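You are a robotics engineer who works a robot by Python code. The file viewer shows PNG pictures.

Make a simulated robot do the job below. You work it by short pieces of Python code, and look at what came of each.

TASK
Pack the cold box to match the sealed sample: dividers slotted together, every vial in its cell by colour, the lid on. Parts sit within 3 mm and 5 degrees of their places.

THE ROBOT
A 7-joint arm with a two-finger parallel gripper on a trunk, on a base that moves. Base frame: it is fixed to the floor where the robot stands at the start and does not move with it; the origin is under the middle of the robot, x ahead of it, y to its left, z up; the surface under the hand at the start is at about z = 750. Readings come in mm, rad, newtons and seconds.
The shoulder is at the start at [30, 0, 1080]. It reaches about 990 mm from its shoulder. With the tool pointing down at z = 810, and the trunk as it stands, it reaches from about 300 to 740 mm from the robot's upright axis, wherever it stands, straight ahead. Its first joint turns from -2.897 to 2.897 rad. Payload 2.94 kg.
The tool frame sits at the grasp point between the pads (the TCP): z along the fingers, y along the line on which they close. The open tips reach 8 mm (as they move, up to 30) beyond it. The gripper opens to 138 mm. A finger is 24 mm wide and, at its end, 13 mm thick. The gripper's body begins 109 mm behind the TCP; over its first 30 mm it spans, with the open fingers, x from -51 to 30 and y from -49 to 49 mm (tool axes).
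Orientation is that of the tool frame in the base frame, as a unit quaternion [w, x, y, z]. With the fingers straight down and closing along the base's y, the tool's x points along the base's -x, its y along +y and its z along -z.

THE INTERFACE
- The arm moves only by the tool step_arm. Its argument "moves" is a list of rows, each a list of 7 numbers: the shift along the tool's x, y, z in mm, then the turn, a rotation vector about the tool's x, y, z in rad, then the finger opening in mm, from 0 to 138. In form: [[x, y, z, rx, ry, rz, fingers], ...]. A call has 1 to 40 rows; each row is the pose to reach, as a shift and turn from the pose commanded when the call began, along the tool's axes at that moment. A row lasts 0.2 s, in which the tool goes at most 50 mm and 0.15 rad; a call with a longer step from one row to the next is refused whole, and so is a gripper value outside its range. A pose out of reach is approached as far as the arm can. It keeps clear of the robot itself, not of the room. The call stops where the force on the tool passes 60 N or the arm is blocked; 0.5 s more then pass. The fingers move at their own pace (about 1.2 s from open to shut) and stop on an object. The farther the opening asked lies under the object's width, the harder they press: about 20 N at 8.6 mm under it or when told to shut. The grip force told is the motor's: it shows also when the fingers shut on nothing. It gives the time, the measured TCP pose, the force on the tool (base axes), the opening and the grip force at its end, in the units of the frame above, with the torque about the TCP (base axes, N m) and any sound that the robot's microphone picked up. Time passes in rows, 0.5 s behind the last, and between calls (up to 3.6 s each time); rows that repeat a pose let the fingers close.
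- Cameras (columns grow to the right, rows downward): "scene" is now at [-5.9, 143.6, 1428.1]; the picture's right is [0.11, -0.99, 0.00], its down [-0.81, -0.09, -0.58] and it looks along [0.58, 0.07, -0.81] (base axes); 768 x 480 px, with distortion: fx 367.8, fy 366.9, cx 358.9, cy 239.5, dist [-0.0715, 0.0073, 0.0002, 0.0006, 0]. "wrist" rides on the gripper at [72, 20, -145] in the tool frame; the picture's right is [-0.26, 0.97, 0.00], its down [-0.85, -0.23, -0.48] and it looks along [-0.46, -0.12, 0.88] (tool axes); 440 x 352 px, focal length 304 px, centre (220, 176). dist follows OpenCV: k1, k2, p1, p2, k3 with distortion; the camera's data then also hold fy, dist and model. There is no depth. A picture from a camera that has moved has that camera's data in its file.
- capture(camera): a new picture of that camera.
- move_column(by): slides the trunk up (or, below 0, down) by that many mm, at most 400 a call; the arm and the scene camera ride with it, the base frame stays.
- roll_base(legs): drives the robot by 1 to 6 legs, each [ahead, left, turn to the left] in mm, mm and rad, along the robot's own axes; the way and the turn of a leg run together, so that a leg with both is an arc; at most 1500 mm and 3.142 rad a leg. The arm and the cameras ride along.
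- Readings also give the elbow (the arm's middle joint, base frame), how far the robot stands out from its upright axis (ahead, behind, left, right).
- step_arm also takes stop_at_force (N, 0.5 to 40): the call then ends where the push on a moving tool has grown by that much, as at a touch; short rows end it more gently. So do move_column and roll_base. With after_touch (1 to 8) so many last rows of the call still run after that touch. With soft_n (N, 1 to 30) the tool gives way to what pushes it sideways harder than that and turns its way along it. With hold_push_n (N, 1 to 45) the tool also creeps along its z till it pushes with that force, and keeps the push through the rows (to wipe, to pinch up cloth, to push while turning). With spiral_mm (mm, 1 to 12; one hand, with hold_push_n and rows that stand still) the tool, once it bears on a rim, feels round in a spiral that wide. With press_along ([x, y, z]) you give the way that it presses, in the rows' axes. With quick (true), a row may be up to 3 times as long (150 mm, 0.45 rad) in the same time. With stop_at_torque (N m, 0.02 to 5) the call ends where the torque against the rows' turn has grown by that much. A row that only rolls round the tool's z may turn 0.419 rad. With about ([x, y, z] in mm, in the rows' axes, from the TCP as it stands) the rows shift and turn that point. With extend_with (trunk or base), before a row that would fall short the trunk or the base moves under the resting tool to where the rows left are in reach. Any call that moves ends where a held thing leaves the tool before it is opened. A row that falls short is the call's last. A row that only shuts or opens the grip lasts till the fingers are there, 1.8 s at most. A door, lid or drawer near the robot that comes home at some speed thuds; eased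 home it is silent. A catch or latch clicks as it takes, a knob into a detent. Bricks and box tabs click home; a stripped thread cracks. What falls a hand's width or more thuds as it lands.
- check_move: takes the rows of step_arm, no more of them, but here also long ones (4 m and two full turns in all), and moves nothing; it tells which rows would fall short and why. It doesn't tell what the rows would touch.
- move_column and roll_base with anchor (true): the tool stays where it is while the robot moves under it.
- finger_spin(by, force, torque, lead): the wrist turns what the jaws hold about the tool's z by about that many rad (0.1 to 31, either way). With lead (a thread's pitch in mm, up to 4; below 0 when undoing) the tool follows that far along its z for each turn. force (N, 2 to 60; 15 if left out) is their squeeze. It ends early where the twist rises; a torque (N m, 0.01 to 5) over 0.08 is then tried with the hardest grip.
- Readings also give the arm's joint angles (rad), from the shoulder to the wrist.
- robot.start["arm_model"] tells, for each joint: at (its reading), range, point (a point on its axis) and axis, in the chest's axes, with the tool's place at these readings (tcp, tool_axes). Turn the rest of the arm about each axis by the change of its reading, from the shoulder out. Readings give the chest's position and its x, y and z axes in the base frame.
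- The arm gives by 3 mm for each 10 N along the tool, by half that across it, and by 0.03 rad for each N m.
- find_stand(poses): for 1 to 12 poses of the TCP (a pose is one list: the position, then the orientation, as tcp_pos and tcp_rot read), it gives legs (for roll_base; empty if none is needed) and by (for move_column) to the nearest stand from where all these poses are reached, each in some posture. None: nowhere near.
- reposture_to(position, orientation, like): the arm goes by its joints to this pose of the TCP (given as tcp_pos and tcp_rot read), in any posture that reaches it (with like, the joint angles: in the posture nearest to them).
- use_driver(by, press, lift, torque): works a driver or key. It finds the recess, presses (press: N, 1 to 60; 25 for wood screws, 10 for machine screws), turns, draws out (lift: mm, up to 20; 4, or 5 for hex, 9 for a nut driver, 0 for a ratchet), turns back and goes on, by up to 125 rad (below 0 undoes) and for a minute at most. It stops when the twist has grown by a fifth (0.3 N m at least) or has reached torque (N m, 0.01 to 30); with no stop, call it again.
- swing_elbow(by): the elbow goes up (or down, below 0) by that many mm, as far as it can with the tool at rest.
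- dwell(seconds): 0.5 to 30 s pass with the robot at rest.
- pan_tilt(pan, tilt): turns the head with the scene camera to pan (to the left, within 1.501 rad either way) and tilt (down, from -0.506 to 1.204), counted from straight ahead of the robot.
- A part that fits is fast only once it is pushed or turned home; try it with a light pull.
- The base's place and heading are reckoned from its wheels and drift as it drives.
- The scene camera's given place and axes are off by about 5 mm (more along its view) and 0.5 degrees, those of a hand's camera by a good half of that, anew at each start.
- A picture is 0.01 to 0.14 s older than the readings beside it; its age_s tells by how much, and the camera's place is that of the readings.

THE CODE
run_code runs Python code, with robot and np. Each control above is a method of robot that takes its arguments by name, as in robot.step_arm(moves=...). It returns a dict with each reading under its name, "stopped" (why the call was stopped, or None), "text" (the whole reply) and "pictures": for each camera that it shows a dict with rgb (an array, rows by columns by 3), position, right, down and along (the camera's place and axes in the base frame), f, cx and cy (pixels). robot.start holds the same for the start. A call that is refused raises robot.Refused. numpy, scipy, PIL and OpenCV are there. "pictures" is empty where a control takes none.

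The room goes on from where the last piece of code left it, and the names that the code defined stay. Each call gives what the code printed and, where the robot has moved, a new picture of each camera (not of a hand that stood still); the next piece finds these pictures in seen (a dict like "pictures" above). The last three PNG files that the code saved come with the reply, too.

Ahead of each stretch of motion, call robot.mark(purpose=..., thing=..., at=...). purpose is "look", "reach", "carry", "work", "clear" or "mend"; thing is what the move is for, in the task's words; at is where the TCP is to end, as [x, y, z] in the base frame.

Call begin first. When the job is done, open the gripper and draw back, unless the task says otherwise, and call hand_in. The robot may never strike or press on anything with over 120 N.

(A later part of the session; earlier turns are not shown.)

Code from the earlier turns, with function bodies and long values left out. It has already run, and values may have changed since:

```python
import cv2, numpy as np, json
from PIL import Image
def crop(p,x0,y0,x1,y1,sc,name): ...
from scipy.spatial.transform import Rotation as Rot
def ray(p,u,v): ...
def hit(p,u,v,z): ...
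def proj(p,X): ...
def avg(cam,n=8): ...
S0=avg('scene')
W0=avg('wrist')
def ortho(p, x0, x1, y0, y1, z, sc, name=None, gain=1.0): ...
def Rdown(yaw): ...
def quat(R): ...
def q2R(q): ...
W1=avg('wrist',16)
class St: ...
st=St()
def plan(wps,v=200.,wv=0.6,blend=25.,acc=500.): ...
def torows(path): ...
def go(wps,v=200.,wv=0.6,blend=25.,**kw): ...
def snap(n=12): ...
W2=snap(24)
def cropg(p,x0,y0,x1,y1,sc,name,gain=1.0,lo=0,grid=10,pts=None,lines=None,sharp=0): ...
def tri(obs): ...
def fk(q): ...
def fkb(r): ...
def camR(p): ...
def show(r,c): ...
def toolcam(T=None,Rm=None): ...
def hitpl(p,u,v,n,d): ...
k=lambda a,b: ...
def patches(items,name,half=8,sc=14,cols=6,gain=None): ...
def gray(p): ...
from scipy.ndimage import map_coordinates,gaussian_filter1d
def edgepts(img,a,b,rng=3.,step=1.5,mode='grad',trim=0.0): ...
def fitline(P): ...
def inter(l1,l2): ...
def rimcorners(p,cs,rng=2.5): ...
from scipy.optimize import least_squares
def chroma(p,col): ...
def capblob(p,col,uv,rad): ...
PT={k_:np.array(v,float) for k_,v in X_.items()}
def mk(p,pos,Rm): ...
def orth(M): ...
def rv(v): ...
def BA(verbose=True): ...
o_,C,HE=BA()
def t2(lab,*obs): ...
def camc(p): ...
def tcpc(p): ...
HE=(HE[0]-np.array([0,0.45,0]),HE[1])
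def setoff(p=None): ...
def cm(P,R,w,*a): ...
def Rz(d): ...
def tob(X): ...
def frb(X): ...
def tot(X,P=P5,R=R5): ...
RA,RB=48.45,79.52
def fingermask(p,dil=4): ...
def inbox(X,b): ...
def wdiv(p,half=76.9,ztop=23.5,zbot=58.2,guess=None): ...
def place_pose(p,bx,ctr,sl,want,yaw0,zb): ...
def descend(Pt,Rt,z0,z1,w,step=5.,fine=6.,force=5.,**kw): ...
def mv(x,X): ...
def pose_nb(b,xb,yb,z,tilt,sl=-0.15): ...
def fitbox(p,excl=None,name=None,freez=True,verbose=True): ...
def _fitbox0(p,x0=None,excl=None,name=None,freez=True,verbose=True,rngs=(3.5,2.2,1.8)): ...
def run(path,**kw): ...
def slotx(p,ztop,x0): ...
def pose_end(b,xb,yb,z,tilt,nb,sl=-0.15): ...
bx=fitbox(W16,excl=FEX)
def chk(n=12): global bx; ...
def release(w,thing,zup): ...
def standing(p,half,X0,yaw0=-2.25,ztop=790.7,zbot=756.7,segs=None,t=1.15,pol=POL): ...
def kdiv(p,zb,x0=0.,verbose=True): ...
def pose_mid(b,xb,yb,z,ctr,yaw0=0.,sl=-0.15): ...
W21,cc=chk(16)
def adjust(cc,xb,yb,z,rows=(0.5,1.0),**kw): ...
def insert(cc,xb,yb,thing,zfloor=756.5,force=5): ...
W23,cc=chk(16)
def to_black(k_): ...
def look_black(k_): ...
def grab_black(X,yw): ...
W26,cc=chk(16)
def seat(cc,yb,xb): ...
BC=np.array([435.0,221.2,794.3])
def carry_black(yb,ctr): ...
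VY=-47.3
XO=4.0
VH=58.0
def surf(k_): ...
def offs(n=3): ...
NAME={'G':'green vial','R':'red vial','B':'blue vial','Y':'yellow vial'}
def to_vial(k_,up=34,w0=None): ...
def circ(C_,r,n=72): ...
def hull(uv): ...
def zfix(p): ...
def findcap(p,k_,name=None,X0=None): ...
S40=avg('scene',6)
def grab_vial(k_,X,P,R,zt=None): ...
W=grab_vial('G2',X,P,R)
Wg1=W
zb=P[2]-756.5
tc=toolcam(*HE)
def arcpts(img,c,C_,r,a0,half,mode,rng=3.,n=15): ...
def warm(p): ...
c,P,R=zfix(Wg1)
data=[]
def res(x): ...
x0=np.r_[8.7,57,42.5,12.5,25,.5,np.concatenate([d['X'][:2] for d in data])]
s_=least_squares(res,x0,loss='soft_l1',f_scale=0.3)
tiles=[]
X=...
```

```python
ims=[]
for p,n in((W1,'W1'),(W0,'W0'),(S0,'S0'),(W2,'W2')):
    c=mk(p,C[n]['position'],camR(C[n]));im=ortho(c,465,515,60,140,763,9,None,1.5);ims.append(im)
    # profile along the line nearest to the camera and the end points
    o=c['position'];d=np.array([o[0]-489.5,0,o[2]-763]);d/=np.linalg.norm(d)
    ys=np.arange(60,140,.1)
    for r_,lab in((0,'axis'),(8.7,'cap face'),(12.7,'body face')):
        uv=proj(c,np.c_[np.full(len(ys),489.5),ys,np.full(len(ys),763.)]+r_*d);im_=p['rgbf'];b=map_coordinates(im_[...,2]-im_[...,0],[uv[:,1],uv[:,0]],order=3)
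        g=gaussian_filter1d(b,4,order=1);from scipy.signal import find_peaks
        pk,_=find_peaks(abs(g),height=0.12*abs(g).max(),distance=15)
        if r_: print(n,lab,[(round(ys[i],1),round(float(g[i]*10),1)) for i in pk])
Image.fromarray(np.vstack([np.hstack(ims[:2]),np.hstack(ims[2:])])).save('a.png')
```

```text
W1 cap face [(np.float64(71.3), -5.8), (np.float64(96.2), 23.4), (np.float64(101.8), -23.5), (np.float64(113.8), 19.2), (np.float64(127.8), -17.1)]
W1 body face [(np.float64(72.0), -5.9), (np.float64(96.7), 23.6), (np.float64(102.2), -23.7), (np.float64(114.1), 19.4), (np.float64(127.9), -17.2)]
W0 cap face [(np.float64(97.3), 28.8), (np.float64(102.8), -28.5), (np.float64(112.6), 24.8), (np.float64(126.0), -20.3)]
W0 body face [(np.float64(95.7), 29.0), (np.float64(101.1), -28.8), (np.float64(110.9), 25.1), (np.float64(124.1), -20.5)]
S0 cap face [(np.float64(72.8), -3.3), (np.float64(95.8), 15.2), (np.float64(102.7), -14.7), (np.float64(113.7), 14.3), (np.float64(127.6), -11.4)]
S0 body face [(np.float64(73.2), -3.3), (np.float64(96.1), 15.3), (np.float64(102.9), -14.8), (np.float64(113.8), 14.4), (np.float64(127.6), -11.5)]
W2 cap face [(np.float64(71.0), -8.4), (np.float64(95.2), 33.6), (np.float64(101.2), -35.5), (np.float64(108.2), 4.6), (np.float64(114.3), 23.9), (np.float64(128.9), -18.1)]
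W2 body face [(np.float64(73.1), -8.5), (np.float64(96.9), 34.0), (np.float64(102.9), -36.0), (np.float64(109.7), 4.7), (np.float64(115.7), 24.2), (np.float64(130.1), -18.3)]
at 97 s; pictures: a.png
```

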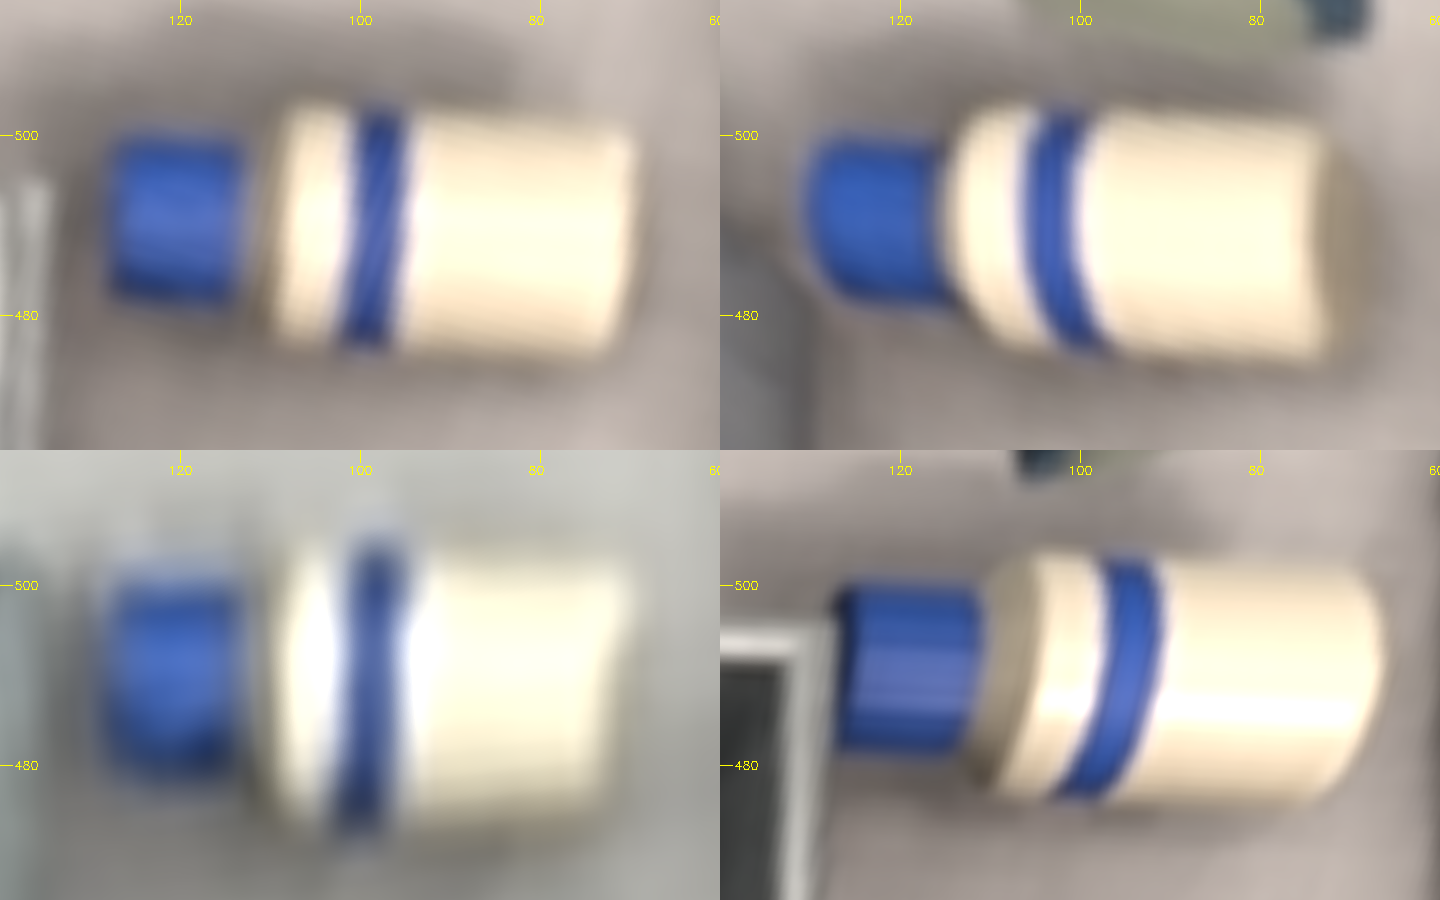

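```python
VH=55.7;RC,HB,RBD,HBAND,H0=8.74,42.1,12.93,27.8,2.8
def heldvial(p,col,zb,name=None,x0=3.,usebot=True):
    tc=toolcam(*HE);ch=chroma(p,col);lin=ch*(p['rgbf'].sum(2)+15);g=gray(p);wm=warm(p)
    x=np.array([x0,0,x0,0.]);a0=np.arctan2(17.5,68)
    ax=lambda x,h:np.r_[x[2:]+(x[:2]-x[2:])*h/48,zb-h]
    spec=[(lin,VH,RC,a0+np.pi,40,'fall'),(g,HB,RC,a0-0.15,48,'abs'),(ch,HBAND,RBD,a0-0.1,58,'ridge')]+([(wm,H0,RBD,a0-0.1,65,'fall')] if usebot else [])
    for rng in(5,2.5):
        E=[arcpts(im,tc,ax(x,h),r_,a,hf,md,rng) for im,h,r_,a,hf,md in spec]
        Q=[np.array([hitpl(tc,*e,[0,0,1],zb-s_[1])[:2] for e in e_]).reshape(-1,2) for e_,s_ in zip(E,spec)]
        def res(x): return np.r_[np.concatenate([np.linalg.norm(q-ax(x,s_[1])[:2],axis=1)-s_[2] for q,s_ in zip(Q,spec)]),(x[:2]-x[2:])*0.35,(x[1]+0.3)*0.6]
        s=least_squares(res,x,loss='cauchy',f_scale=0.35);x=s.x
    i=0;rs=[]
    for q in Q: rs.append((len(q),round(float(np.median(s.fun[i:i+len(q)])),2) if len(q) else None));i+=len(q)
    print('held: cap',np.round(x[:2],2),'bottom',np.round(x[2:],2),'zb %.1f'%zb,rs)
    if name: cropg(p,180,85,260,175,7,name,1.8,0,grid=10,sharp=0.5,pts=np.vstack(E),lines=[proj(tc,circ(ax(x,H0),RBD))])
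    return np.r_[x[2:],zb],np.r_[x[:2],zb-48]
ZB=zb;vb,vc=heldvial(Wg1,'G',ZB,'b.png')
CX={'far':31.2,'mid':0.,'near':-31.2};CY={1:62.3,2:31.1,3:0.,4:-31.1,5:-62.3}
PLACED=[]
def carry_vial(col,row,cn,vb):
    Rt=Rdown(VY);Pt=frb([CX[row],CY[cn],804.5])[0]-Rt@vb
    robot.mark(purpose="carry",thing=NAME[col],at=[float(Pt[0]),float(Pt[1]),float(Pt[2]-48)])
    offs();zc=826+vb[2];up=(np.r_[st.P[:2],zc-st.dP[2]],st.R,8,130);d=Pt[:2]-st.P[:2];d/=np.linalg.norm(d)
    return go([up,cm([*(Pt[:2]-10*d),zc],Rt,8,240),cm(Pt+[0,0,9],Rt,8,90),cm(Pt,Rt,8,50)],blend=14)
FEXV=[[(172,128),(198,100),(238,96),(262,115),(300,180),(410,352),(70,352),(130,205)]]
def vialpolys(p):
    c=camc(p);return [hull(proj(c,np.vstack([circ([*X[:2],790],15.5),circ([*X[:2],796],15),circ([*X[:2],814],11.5)]))) for X in PLACED]
def chkv(col,row,cn,name='a.png',usebot=False,n=12):
    global bx
    W=snap(n);P,R=setoff(W);bx=fitbox(W,excl=FEXV+vialpolys(W));b_,c_=heldvial(W,col,ZB,x0=vb[0],usebot=usebot)
    q=inbox([P+R@vb,P+R@b_,P+R@c_],bx)-[CX[row],CY[cn],bx[3]-BC[2]]
    print('offset from cell: by grasp',np.round(q[0],2),'by now',np.round(q[1],2),'cap',np.round(q[2],2))
    if name:
        c=camc(W);B=lambda Q:np.array(Q)@Rz(bx[2]).T+[bx[0],bx[1],bx[3]-BC[2]]
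        sq=[[CX[row]+a*14.35,CY[cn]+b*14.35,790.7] for a,b in((1,1),(1,-1),(-1,-1),(-1,1),(1,1))];rm=[[a*RA,b*RB,794.3] for a,b in((1,1),(1,-1),(-1,-1),(-1,1),(1,1))]
        cropg(W,80,0,380,240,4,name,1.6,0,grid=0,sharp=0.5,lines=[proj(c,B(sq)),proj(c,B(rm)),proj(toolcam(*HE),circ(b_-[0,0,H0],RBD))])
    return W,q
BC=np.array([435.0,221.5,794.3]);BY=-2.3
r=carry_vial('G','near',1,vb)
W,q=chkv('G','near',1)
```

```text
held: cap [ 2.22 -0.12] bottom [ 1.73 -1.9 ] zb 77.5 [(15, -0.65), (15, -0.18), (14, -0.08), (15, 0.24)]
t 100.5 cmd [408.6 283.6 886.1] tcp-cmd [ 0.4  1.6 -3.3] [0.39 0.08 0.2 ] fk-cmd [ 1.   1.2 -4.1] [0.43 0.28 0.1 ] cam-cmd [ 1.7 -0.5 -3.4] [0.5  0.33 0.1 ]
   F [0.5, -0.4, -0.7] T [-0.02, -0.02, 0.02] w 17.6 ff 18.0 stopped None chest z 1079.2 q [-0.26, 0.323, -0.082, 2.161, 0.049, 0.663, 0.97]
box [435.95 220.42  -2.07 792.78] [(8, -0.0), (49, 0.01), (17, 0.02), (0, None)]
held: cap [ 2.13 -0.46] bottom [ 1.28 -1.38] zb 77.5 [(15, -0.08), (15, -0.0), (15, -0.01)]
offset from cell: by grasp [-1.5000e-01  1.2100e+00  8.0599e+02] by now [5.4000e-01 1.2600e+00 8.0598e+02] cap [8.4000e-01 2.3000e+00 8.5399e+02]
at 100 s; pictures: scene, wrist, b.png, a.png
```

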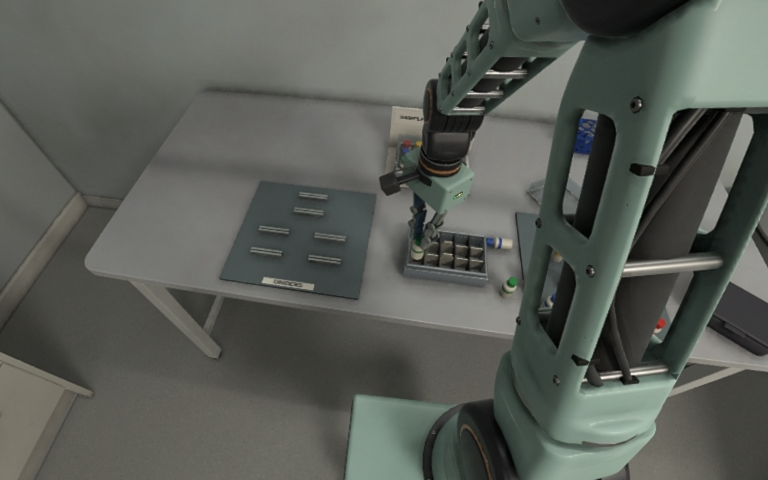

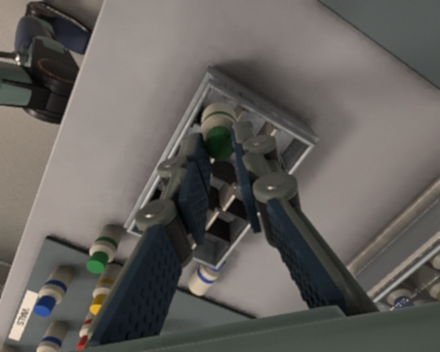

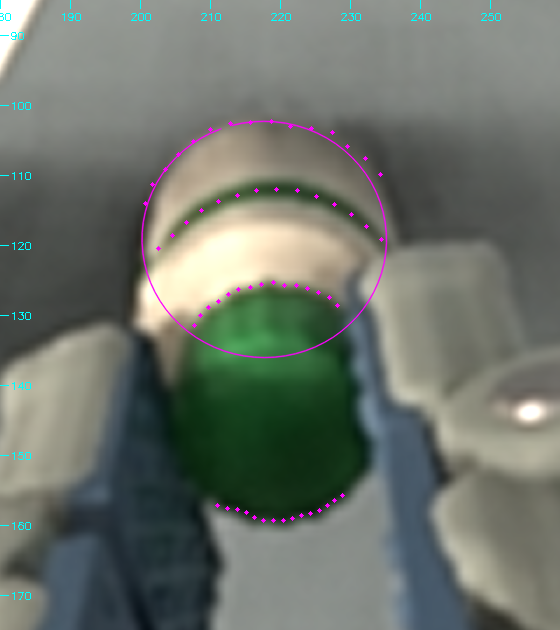

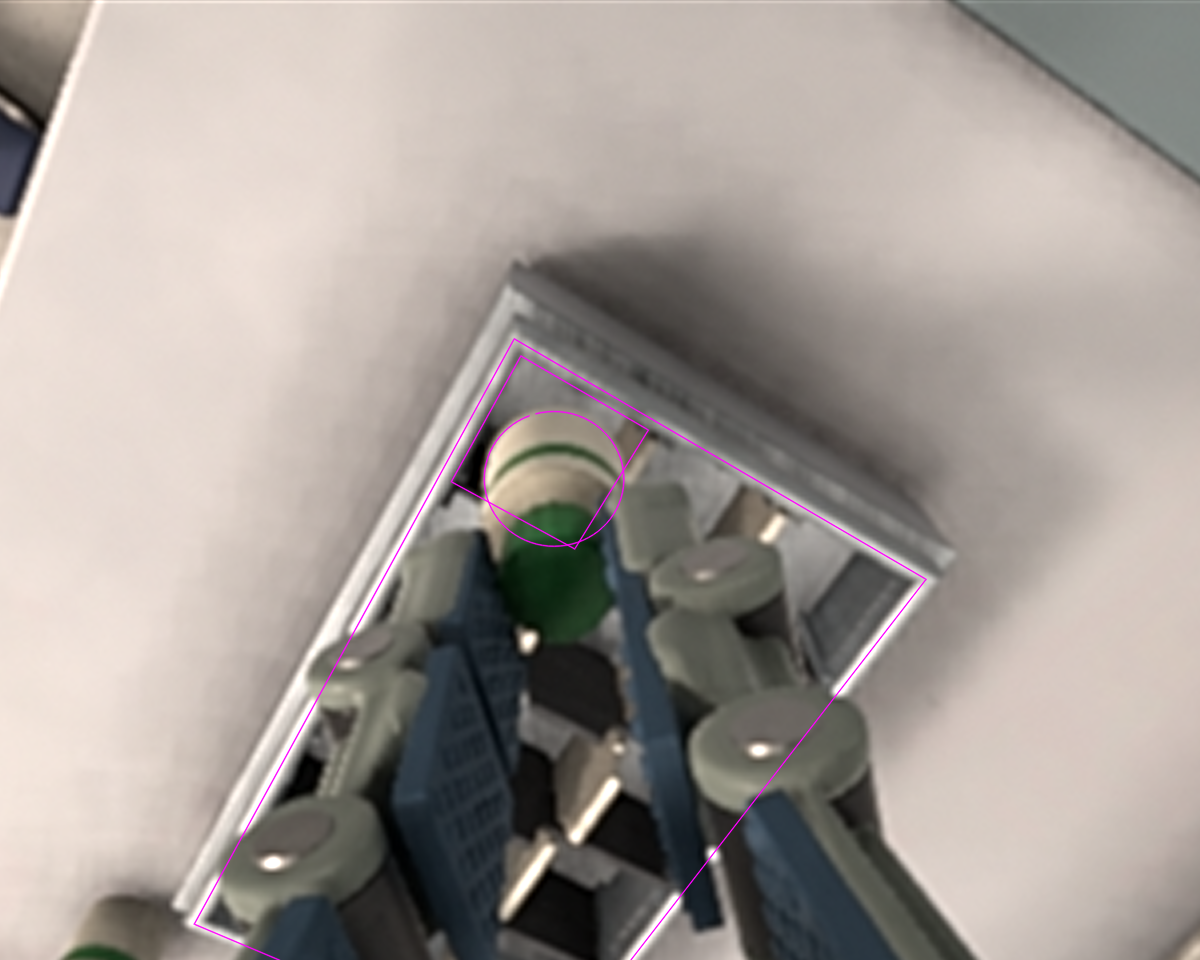

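```python
def grow(poly,d=3):
    m=np.zeros((352,440),np.uint8);cv2.fillPoly(m,[np.array(poly,np.int32)],1);m=cv2.dilate(m,cv2.getStructuringElement(cv2.MORPH_ELLIPSE,(2*d+1,2*d+1)))
    return max(cv2.findContours(m,cv2.RETR_EXTERNAL,cv2.CHAIN_APPROX_SIMPLE)[0],key=len)[:,0]
FEXV=[grow(q) for q in([(198,132),(183,135),(178,150),(160,160),(156,168),(166,178),(158,198),(135,210),(135,225),(139,232),(75,351),(165,351),(190,260),(204,245),(210,200),(210,160),(203,135)],
 [(229,127),(234,120),(252,120),(255,135),(275,140),(276,152),(283,172),(297,180),(300,210),(385,320),(310,320),(260,232),(252,232),(238,185)],
 [(199,125),(201,106),(210,97),(224,96),(235,105),(238,125),(233,155),(220,162),(205,155)],[(0,351),(70,349),(340,303),(439,299),(439,351)])]
def fingermask(p,dil=4): return np.zeros((352,440),bool)
bx=fitbox(W,excl=FEXV)
CX={'far':31.5,'mid':0.,'near':-31.5};CY={1:62.6,2:31.1,3:0.,4:-31.1,5:-62.6}
P,R=tcpc(W);vb=np.array([1.5,-1.6,ZB]);q0=inbox(P+R@vb,bx)[0]-[CX['near'],CY[1],bx[3]-BC[2]];print(q0)
def adjv(q0,z):
    d=Rz(bx[2])@np.array([-q0[0],-q0[1],z-q0[2]])
    return run([(st.P+d*[min(1,f*1.6),min(1,f*1.6),f],st.R,8) for f in(.35,.7,1.)],stop_at_force=3)
r=adjv(q0,796)
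W,q=chkv('G','near',1)
```

```text
box [435.82 220.47  -2.19 792.8 ] [(60, -0.02), (64, -0.0), (52, -0.0), (13, 0.09)]
[5.21162409e-01 8.57535299e-01 8.05964983e+02]
t 101.6 cmd [408.  282.8 876.1] tcp-cmd [ 0.8 -0.8 -1.8] [0.33 0.23 0.2 ] fk-cmd [ 0.1 -0.3 -3.2] [0.4  0.27 0.11] cam-cmd [-0.1 -1.5 -1.8] [0.45 0.28 0.1 ]
   F [0.6, 0.0, 0.6] T [-0.02, 0.0, 0.0] w 17.6 ff 18.5 stopped None chest z 1079.2 q [-0.255, 0.339, -0.082, 2.173, 0.052, 0.635, 0.962]
box [435.03 220.98  -2.19 794.09] [(43, -0.02), (74, 0.0), (53, -0.0), (16, -0.01)]
held: cap [ 2.25 -0.25] bottom [ 1.04 -1.62] zb 77.5 [(15, -0.15), (15, -0.08), (15, 0.01)]
offset from cell: by grasp [ -0.82  -1.7  796.36] by now [-5.1000e-01 -2.0400e+00  7.9636e+02] cap [-1.8000e-01 -3.9000e-01  8.4436e+02]
at 102 s; pictures: scene, wrist, a.png
```

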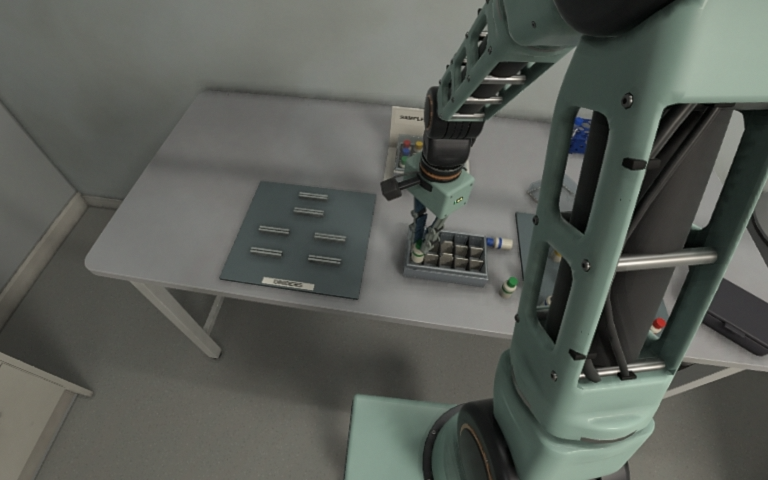

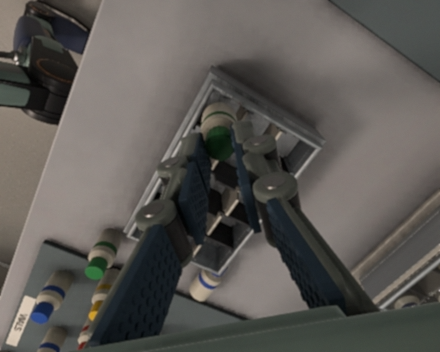

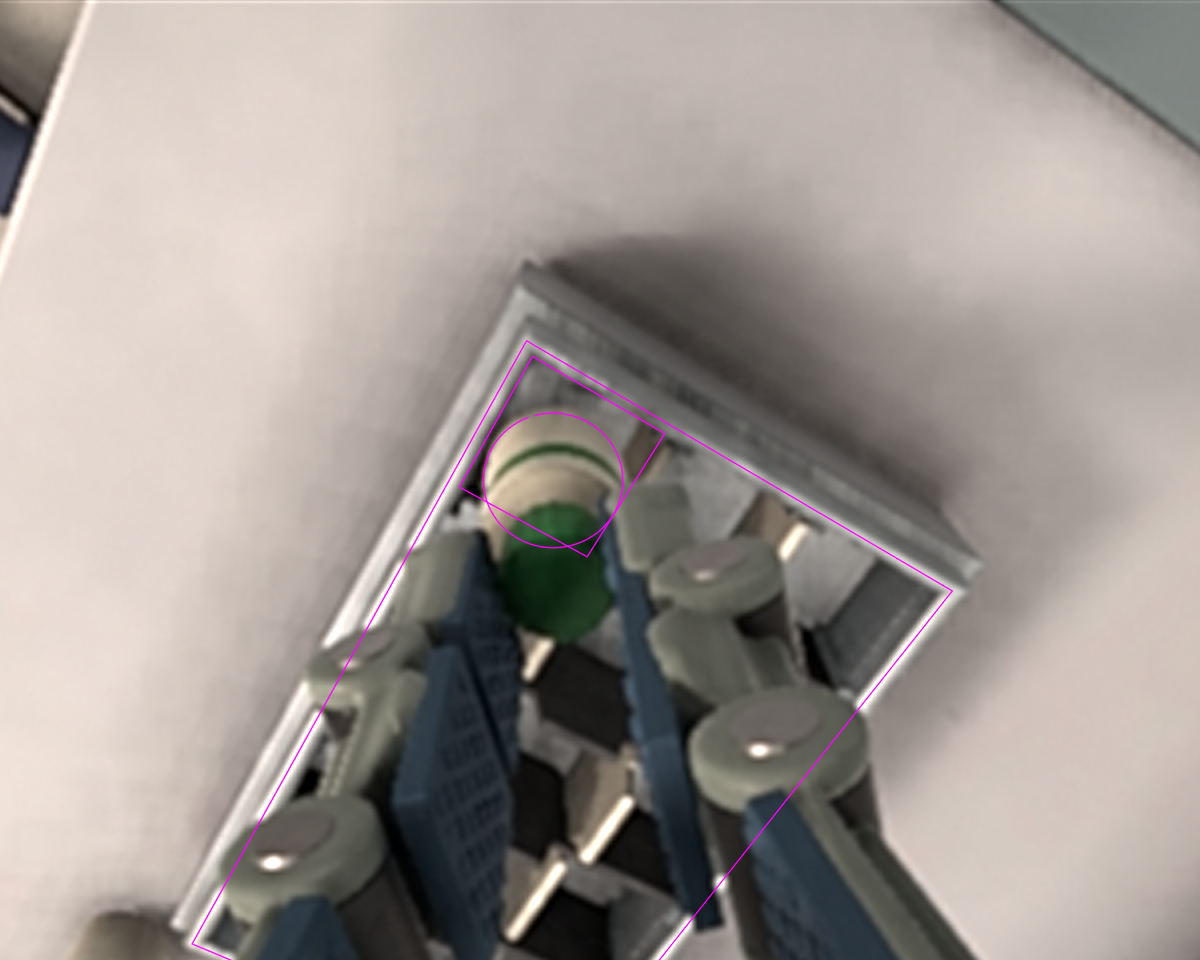

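```python
def lower(q0,col,gain=0.6,force=3.5):
    d=-gain*(Rz(bx[2])@np.array([q0[0],q0[1],0]));D=q0[2]-756.4;Pm=st.P+st.dP
    robot.mark(purpose="carry",thing=NAME[col],at=[float(Pm[0]),float(Pm[1]),float(Pm[2]-D)])
    zs=[1.5,4.5]+list(np.arange(9,D-6,5))+[D-4,D-2,D,D+2,D+4,D+6]
    return run([(st.P+d-[0,0,z],st.R,8) for z in zs],stop_at_force=force)
r=lower(q[:2].mean(0),'G',0.7)
W,q=chkv('G','near',1)
```

```text
STOP: stopped in row 12: the force on the tool changed by as much as was asked; the commanded pose now lies on the row's line, as far along as the tool got
t 104.5 cmd [408.5 284.  836. ] tcp-cmd [-0.6  0.1 -3.2] [0.39 0.08 0.2 ] fk-cmd [-0.2  0.2 -3.3] [0.41 0.26 0.17] cam-cmd [ 0.5  0.  -0.3] [0.52 0.29 0.07]
   F [0.3, 0.5, 0.3] T [0.02, 0.0, 0.01] w 17.6 ff 17.8 stopped stopped in row 12: the force on the tool changed by as much as was asked; the commanded pose now lies on the row's line, as far along as the tool got chest z 1079.1 q [-0.25, 0.435, -0.072, 2.187, 0.068, 0.525, 0.951]
    stopped in row 12 the force on the tool changed by as much as was asked; the commanded pose now lies on the row's line, as far along as the tool got
box [435.2  222.48  -2.22 795.22] [(39, -0.01), (46, -0.0), (76, -0.0), (20, 0.08)]
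held: cap [ 2.12 -0.15] bottom [ 1.57 -3.11] zb 77.5 [(15, -0.19), (15, -0.05), (7, 0.12)]
offset from cell: by grasp [ 6.0000e-02 -1.3000e-01  7.5654e+02] by now [ -1.06  -1.15 756.55] cap [  0.88   1.1  804.55]
at 104 s; pictures: scene, wrist, a.png
```

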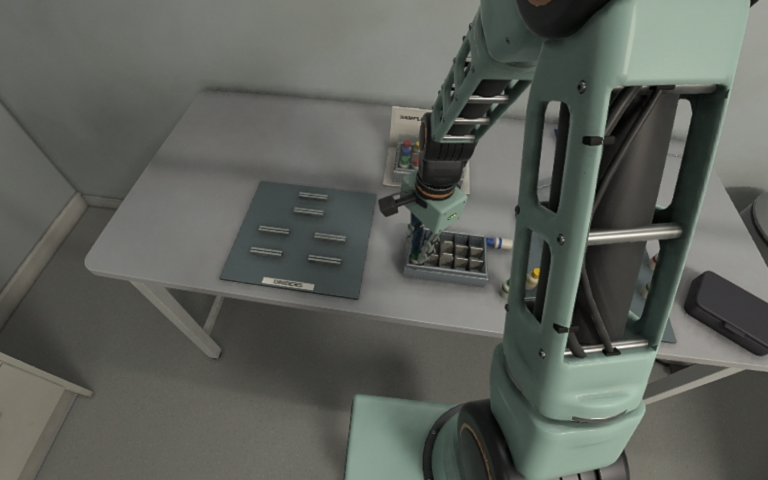

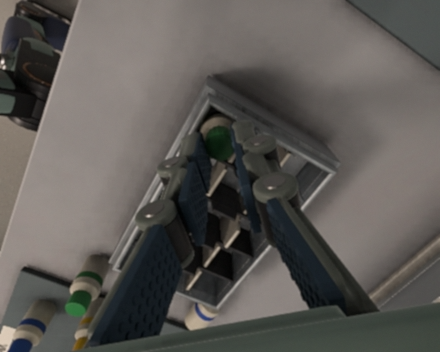

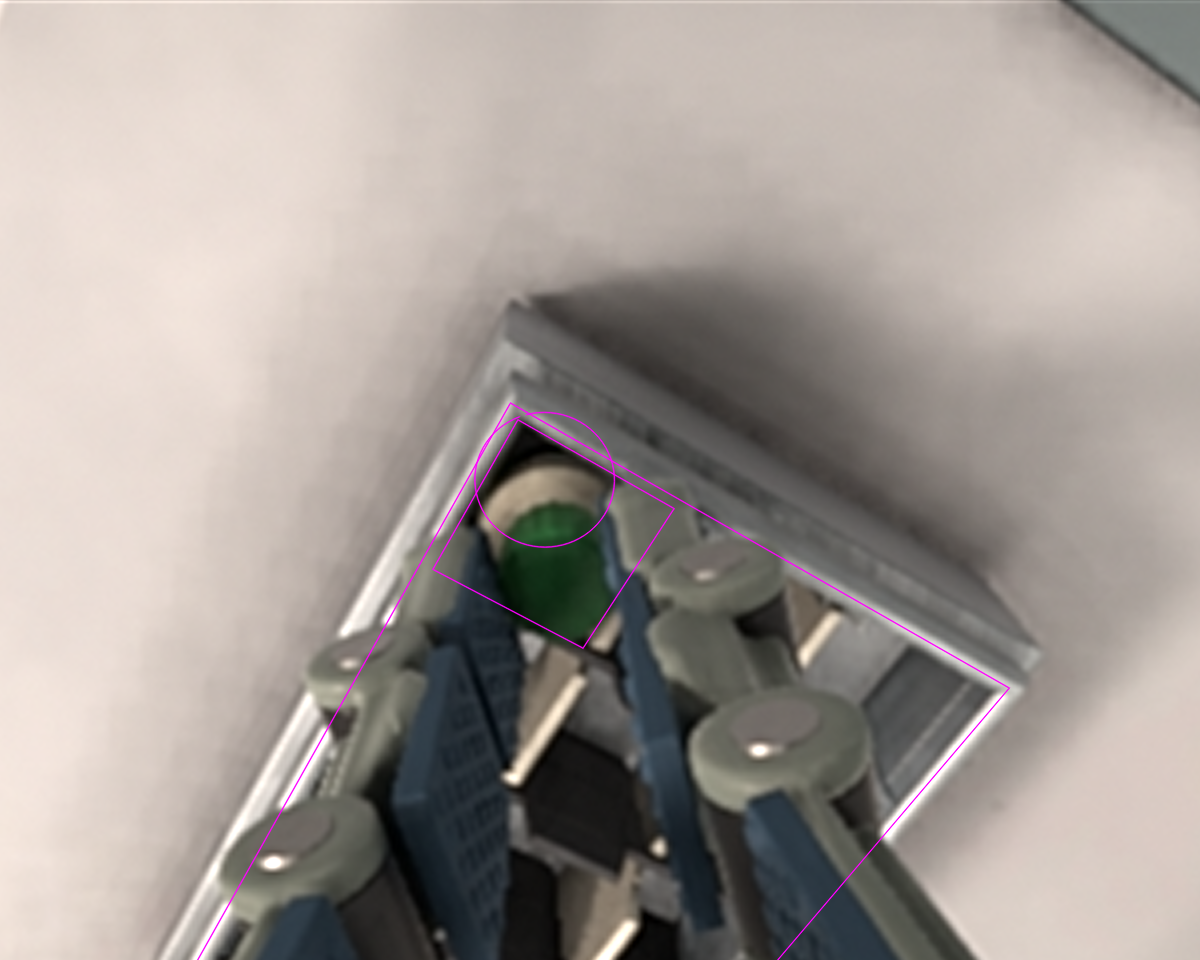

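```python
N0=len(st.log)-5
def offs(region=None):
    o=[];a=[];z=[]
    for L in st.log[N0:]:
        P,R=tcpc(L['cam']);z.append((fkb(L['r'])[0][2]+L['r']['tcp_pos'][2]+P[2])/3-L['P'][2])
        if region is None or (L['P'][1]>135)==(region=='box'):
            o.append(P-L['P']);a.append(Rot.from_matrix(R@L['R'].T).as_rotvec())
    st.dP=np.r_[np.mean(o[-8:],0)[:2],np.mean(z[-4:])];st.dR=rv(np.mean(a[-8:],0))
def to_vial(k_,up=30):
    Rt=Rdown(VY);X=PT[k_][:2]-(Rt@[XO,0,0])[:2];zt=surf(k_)+VH
    robot.mark(purpose="reach",thing=NAME[k_[0]],at=[float(X[0]),float(X[1]),zt+21.7])
    offs('mat');d=X-st.P[:2];d/=np.linalg.norm(d)
    return go([(st.P+[0,0,up],st.R,st.w,100),cm([*(X-14*d),870],Rt,38,240),cm([*X,zt+48],Rt,38,100),cm([*X,zt+36],Rt,38,60)],blend=14,wv=0.7)
def findcap(p,k_,name=None,X0=None):
    c,P,R=zfix(p);z0=surf(k_);X=np.r_[(PT[k_] if X0 is None else X0)[:2],z0+49]
    rad=8.7*c['f']/np.linalg.norm(X-c['position'])
    for _ in range(2):
        b=capblob(p,k_[0],proj(c,X)[0],rad);X=hit(c,*b[0],z0+49)
    X[2]=z0;a0=np.arctan2(*(c['position']-X)[1::-1]);ch=chroma(p,k_[0]);lin=ch*(p['rgbf'].sum(2)+15);Xb=X.copy()
    spec=[(lin,VH,RC,a0+np.pi,85,'fall'),(gray(p) if k_[0]!='Y' else ch,HB,RC,a0,65,'abs'),(ch,HBAND,RBD,a0,58,'ridge'),(warm(p),H0,RBD,a0,65,'fall')]
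    for rng in(3,2):
        E=[arcpts(im,c,X+[0,0,h],r_,a,hf,md,rng) for im,h,r_,a,hf,md in spec]
        Q=[np.array([hit(c,*e,z0+s_[1])[:2] for e in e_]).reshape(-1,2) for e_,s_ in zip(E,spec)]
        X[:2]=least_squares(lambda x:np.concatenate([np.linalg.norm(q-x,axis=1)-s_[2] for q,s_ in zip(Q,spec)]),X[:2],loss='cauchy',f_scale=0.35).x
    print('cap',np.round(X[:2],2),'blob',np.round(Xb[:2],2),'map',np.round(PT[k_][:2],1),'in tool',np.round((X+[0,0,49]-P)@R,2))
    if name:
        u,v=b[0];cropg(p,u-50,v-55,u+50,v+45,5,name,1.5,0,grid=0,pts=np.vstack(E))
    return X,P,R
def grab_vial(k_,X,P,R,gain=0.75):
    Rt=Rdown(VY);zt=surf(k_)+VH
    T=np.r_[X[:2]-(Rt@[XO,0,0])[:2],zt+21.7];d=(T-P)*[gain,gain,1];Rn=st.R
    path=[(st.P+d*[min(1,f*1.7),min(1,f*1.7),f],Rn,w) for f,w in((.3,30),(.7,28),(1,26))]
    path+=[(path[-1][0],Rn,8.0)]*2
    r=run(path);W=snap(12);return W
def carry_vial(col,row,cn,vb):
    Rt=Rdown(VY);Pt=frb([CX[row],CY[cn],805])[0]-Rt@vb
    robot.mark(purpose="carry",thing=NAME[col],at=[float(Pt[0]),float(Pt[1]),float(Pt[2]-48)])
    offs('box');zc=825+vb[2];up=(np.r_[st.P[:2],zc-st.dP[2]],st.R,8,130);d=Pt[:2]-st.P[:2];d/=np.linalg.norm(d)
    return go([up,cm([*(Pt[:2]-6*d),zc],Rt,8,240),cm(Pt+[0,0,9],Rt,8,90),cm(Pt,Rt,8,50)],blend=12)
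RES={}
def letgo(col,row,cn):
    release(25,NAME[col],30)
    W=snap(12);c=camc(W);b=fitbox(W,excl=[grow(q,7) for q in FEXV]+vialpolys(W));dz=b[3]-BC[2]
    X=frb([CX[row],CY[cn],756.4+dz])[0];ch=chroma(W,col);lin=ch*(W['rgbf'].sum(2)+15);a0=np.arctan2(*(c['position']-X)[1::-1]);X[:2]+=b[:2]-BC[:2]
    spec=[(lin,VH,RC,a0+np.pi,75,'fall'),(gray(W) if col!='Y' else ch,HB,RC,a0,65,'abs')]
    for rng in(4.5,2):
        Q=[np.array([hit(c,*e,X[2]+h)[:2] for e in arcpts(im,c,X+[0,0,h],r_,a,hf,md,rng)]).reshape(-1,2) for im,h,r_,a,hf,md in spec]
        X[:2]=least_squares(lambda x:np.concatenate([np.linalg.norm(q-x,axis=1)-RC for q in Q]),X[:2],loss='cauchy',f_scale=0.35).x
    q=inbox(X,b)[0][:2];nom=np.array([{'far':31.1,'mid':0,'near':-31.1}[row],(3-cn)*31.1]);RES[(row,cn)]=q-nom
    print('standing at',np.round(q,2),'off its place by',np.round(q-nom,2));PLACED.append(frb([*q,0])[0]);return W
letgo('G','near',1)
r=to_vial('B1');W=snap(12);X,P,R=findcap(W,'B1','a.png')
```

```text
t 105.0 cmd [408.5 284.  836. ] tcp-cmd [ 1.2  0.9 -3. ] [-0.08  0.16  0.2 ] fk-cmd [ 0.5  1.1 -3.2] [-0.08  0.28  0.09] cam-cmd [ 1.9  2.2 -1.6] [0.05 0.24 0.2 ]
   F [-0.3, 0.5, -0.3] T [0.01, -0.01, -0.01] w 24.2 ff 0.1 stopped None chest z 1079.2 q [-0.265, 0.438, -0.08, 2.182, 0.058, 0.529, 0.969]
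    mean force [0.12, 0.06, 0.02]
box [436.31 222.52  -2.13 794.28] [(0, None), (31, 0.01), (64, 0.0), (15, 0.02)]
standing at [-31.17  63.36] off its place by [-0.07  1.16]
t 107.6 cmd [339.9  11.9 851.1] tcp-cmd [ 1.2  1.8 -3.2] [ 0.16  0.28 -0.03] fk-cmd [ 1.3  2.2 -3.9] [ 0.17  0.26 -0.01] cam-cmd [ 2.4  2.6 -2.1] [ 0.11  0.37 -0.06]
   F [-0.1, -0.8, -0.2] T [-0.04, 0.01, 0.01] w 37.5 ff 0.1 stopped None chest z 1079.2 q [0.38, 0.372, -0.206, 2.243, 0.138, 0.539, 0.136]
cap [338.26  17.43] blob [338.33  17.32] map [338.6  16.3] in tool [ 3.97 -0.5  42.64]
at 108 s; pictures: scene, wrist, a.png
```

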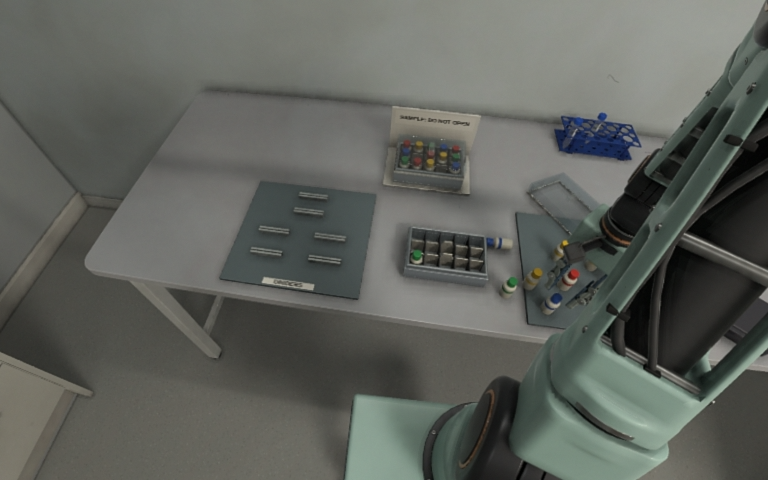

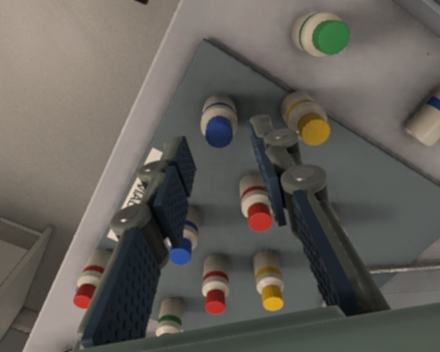

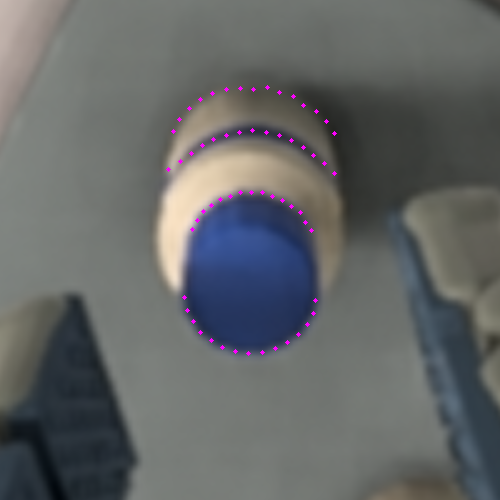

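```python
def fetch(k_,row,cn):
    global vb,ZB,W,q,vc
    Wg=grab_vial(k_,X,P,R);c_,P_,R_=zfix(Wg);ZB=P_[2]-surf(k_)
    assert 15.5<st.last['width']<19,'no vial'
    vb,vc=heldvial(Wg,k_[0],ZB,'b.png')
    assert -1<vc[0]<8 and abs(vb[1])<3.5
    carry_vial(k_[0],row,cn,vb)
    W,q=chkv(k_[0],row,cn)
fetch('B1','mid',1)
```

```text
t 109.4 cmd [339.4  11.5 836.8] tcp-cmd [ 0.1  1.7 -3. ] [0.16 0.28 0.12] fk-cmd [ 1.6  0.9 -3.5] [0.09 0.21 0.05] cam-cmd [ 1.6  0.  -2. ] [0.12 0.39 0.09]
   F [-0.1, 0.3, -0.3] T [-0.02, -0.03, -0.01] w 17.4 ff 17.3 stopped None chest z 1079.2 q [0.394, 0.408, -0.195, 2.246, 0.152, 0.499, 0.119]
    mean force [-0.34, 0.21, -0.26]
held: cap [4.14 0.14] bottom [3.76 0.12] zb 77.6 [(15, -0.38), (15, -0.28), (14, -0.2), (15, 0.21)]
t 112.2 cmd [439.2 279.8 885.4] tcp-cmd [-0.6  2.6 -3.9] [0.29 0.08 0.24] fk-cmd [-0.2  1.8 -4.4] [0.29 0.16 0.12] cam-cmd [ 0.3  1.8 -2.8] [0.23 0.15 0.22]
   F [0.0, 0.0, -1.4] T [0.0, -0.01, -0.01] w 17.4 ff 17.4 stopped None chest z 1079.2 q [-0.209, 0.379, -0.045, 2.072, 0.023, 0.689, 0.979]
box [435.92 221.55  -2.34 794.58] [(111, 0.0), (68, -0.09), (38, 0.11), (24, -0.09)]
held: cap [ 3.97 -0.1 ] bottom [ 3.35 -0.04] zb 77.6 [(15, -0.17), (15, -0.07), (15, 0.06)]
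offset from cell: by grasp [ -1.06   1.19 804.4 ] by now [-8.800e-01  7.900e-01  8.044e+02] cap [ -1.49   1.31 852.4 ]
at 112 s; pictures: scene, wrist, b.png, a.png
```

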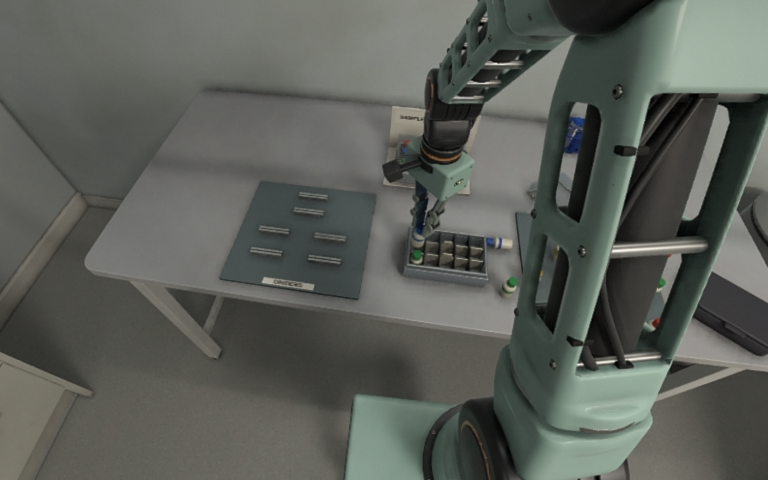

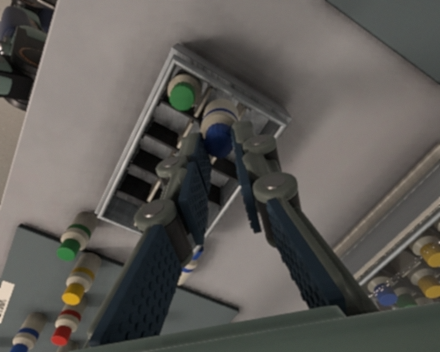

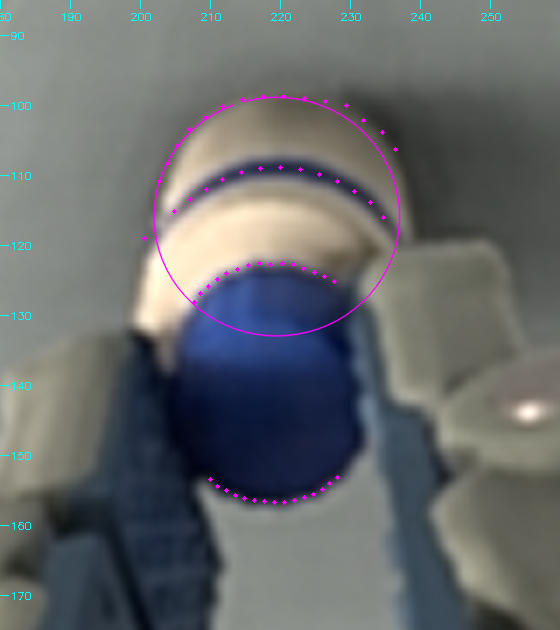

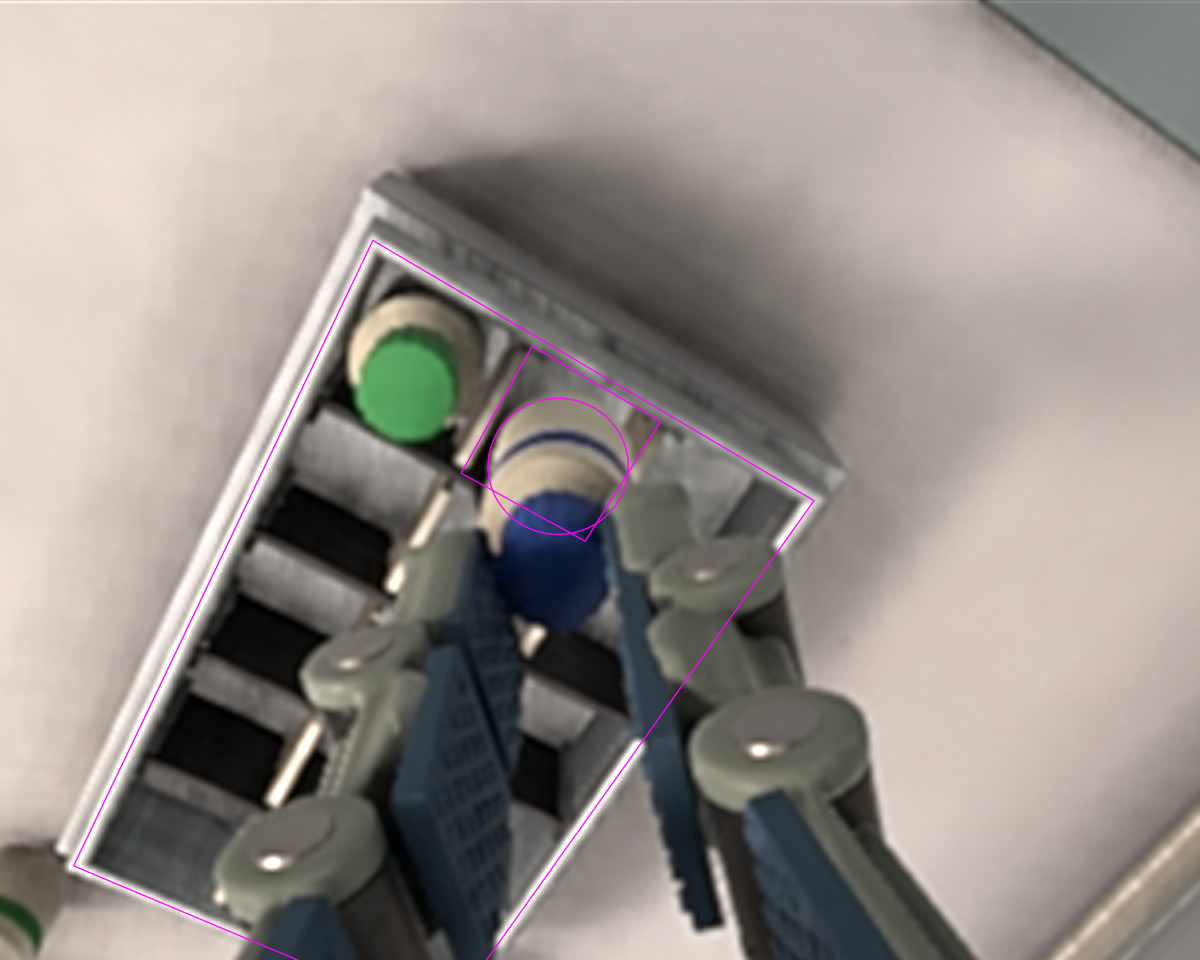

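```python
def put(col,row,cn,gain=0.7):
    global W,q
    r=lower(q[:2].mean(0),col,gain)
    W,q=chkv(col,row,cn)
    ok=abs(q[0,2]-756.4)<2.5
    print('DOWN' if ok else 'NOT DOWN');return ok
ok=put('B','mid',1)
```

```text
STOP: stopped in row 15: the force on the tool changed by as much as was asked; the commanded pose now lies on the row's line, as far along as the tool got
t 115.6 cmd [439.9 279.1 837.5] tcp-cmd [-0.7  0.6 -3.2] [0.29 0.08 0.24] fk-cmd [ 0.7 -0.2 -4.4] [0.3  0.09 0.15] cam-cmd [ 0.2 -1.1 -3.3] [0.34 0.15 0.32]
   F [1.3, 1.4, 0.6] T [-0.01, 0.03, 0.03] w 17.4 ff 17.8 stopped stopped in row 15: the force on the tool changed by as much as was asked; the commanded pose now lies on the row's line, as far along as the tool got chest z 1079.2 q [-0.199, 0.485, -0.042, 2.089, 0.033, 0.565, 0.963]
    stopped in row 15 the force on the tool changed by as much as was asked; the commanded pose now lies on the row's line, as far along as the tool got
box [435.3  220.93  -2.23 793.92] [(130, 0.0), (44, -0.1), (74, 0.0), (26, -0.19)]
held: cap [ 3.69 -0.42] bottom [3.84 0.51] zb 77.6 [(15, 0.07), (15, 0.06), (15, -0.06)]
offset from cell: by grasp [ 4.7000e-01 -1.3800e+00  7.5655e+02] by now [ 6.9000e-01 -1.0400e+00  7.5655e+02] cap [ 2.0000e-02 -1.7800e+00  8.0455e+02]
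DOWN
at 116 s; pictures: scene, wrist, a.png
```

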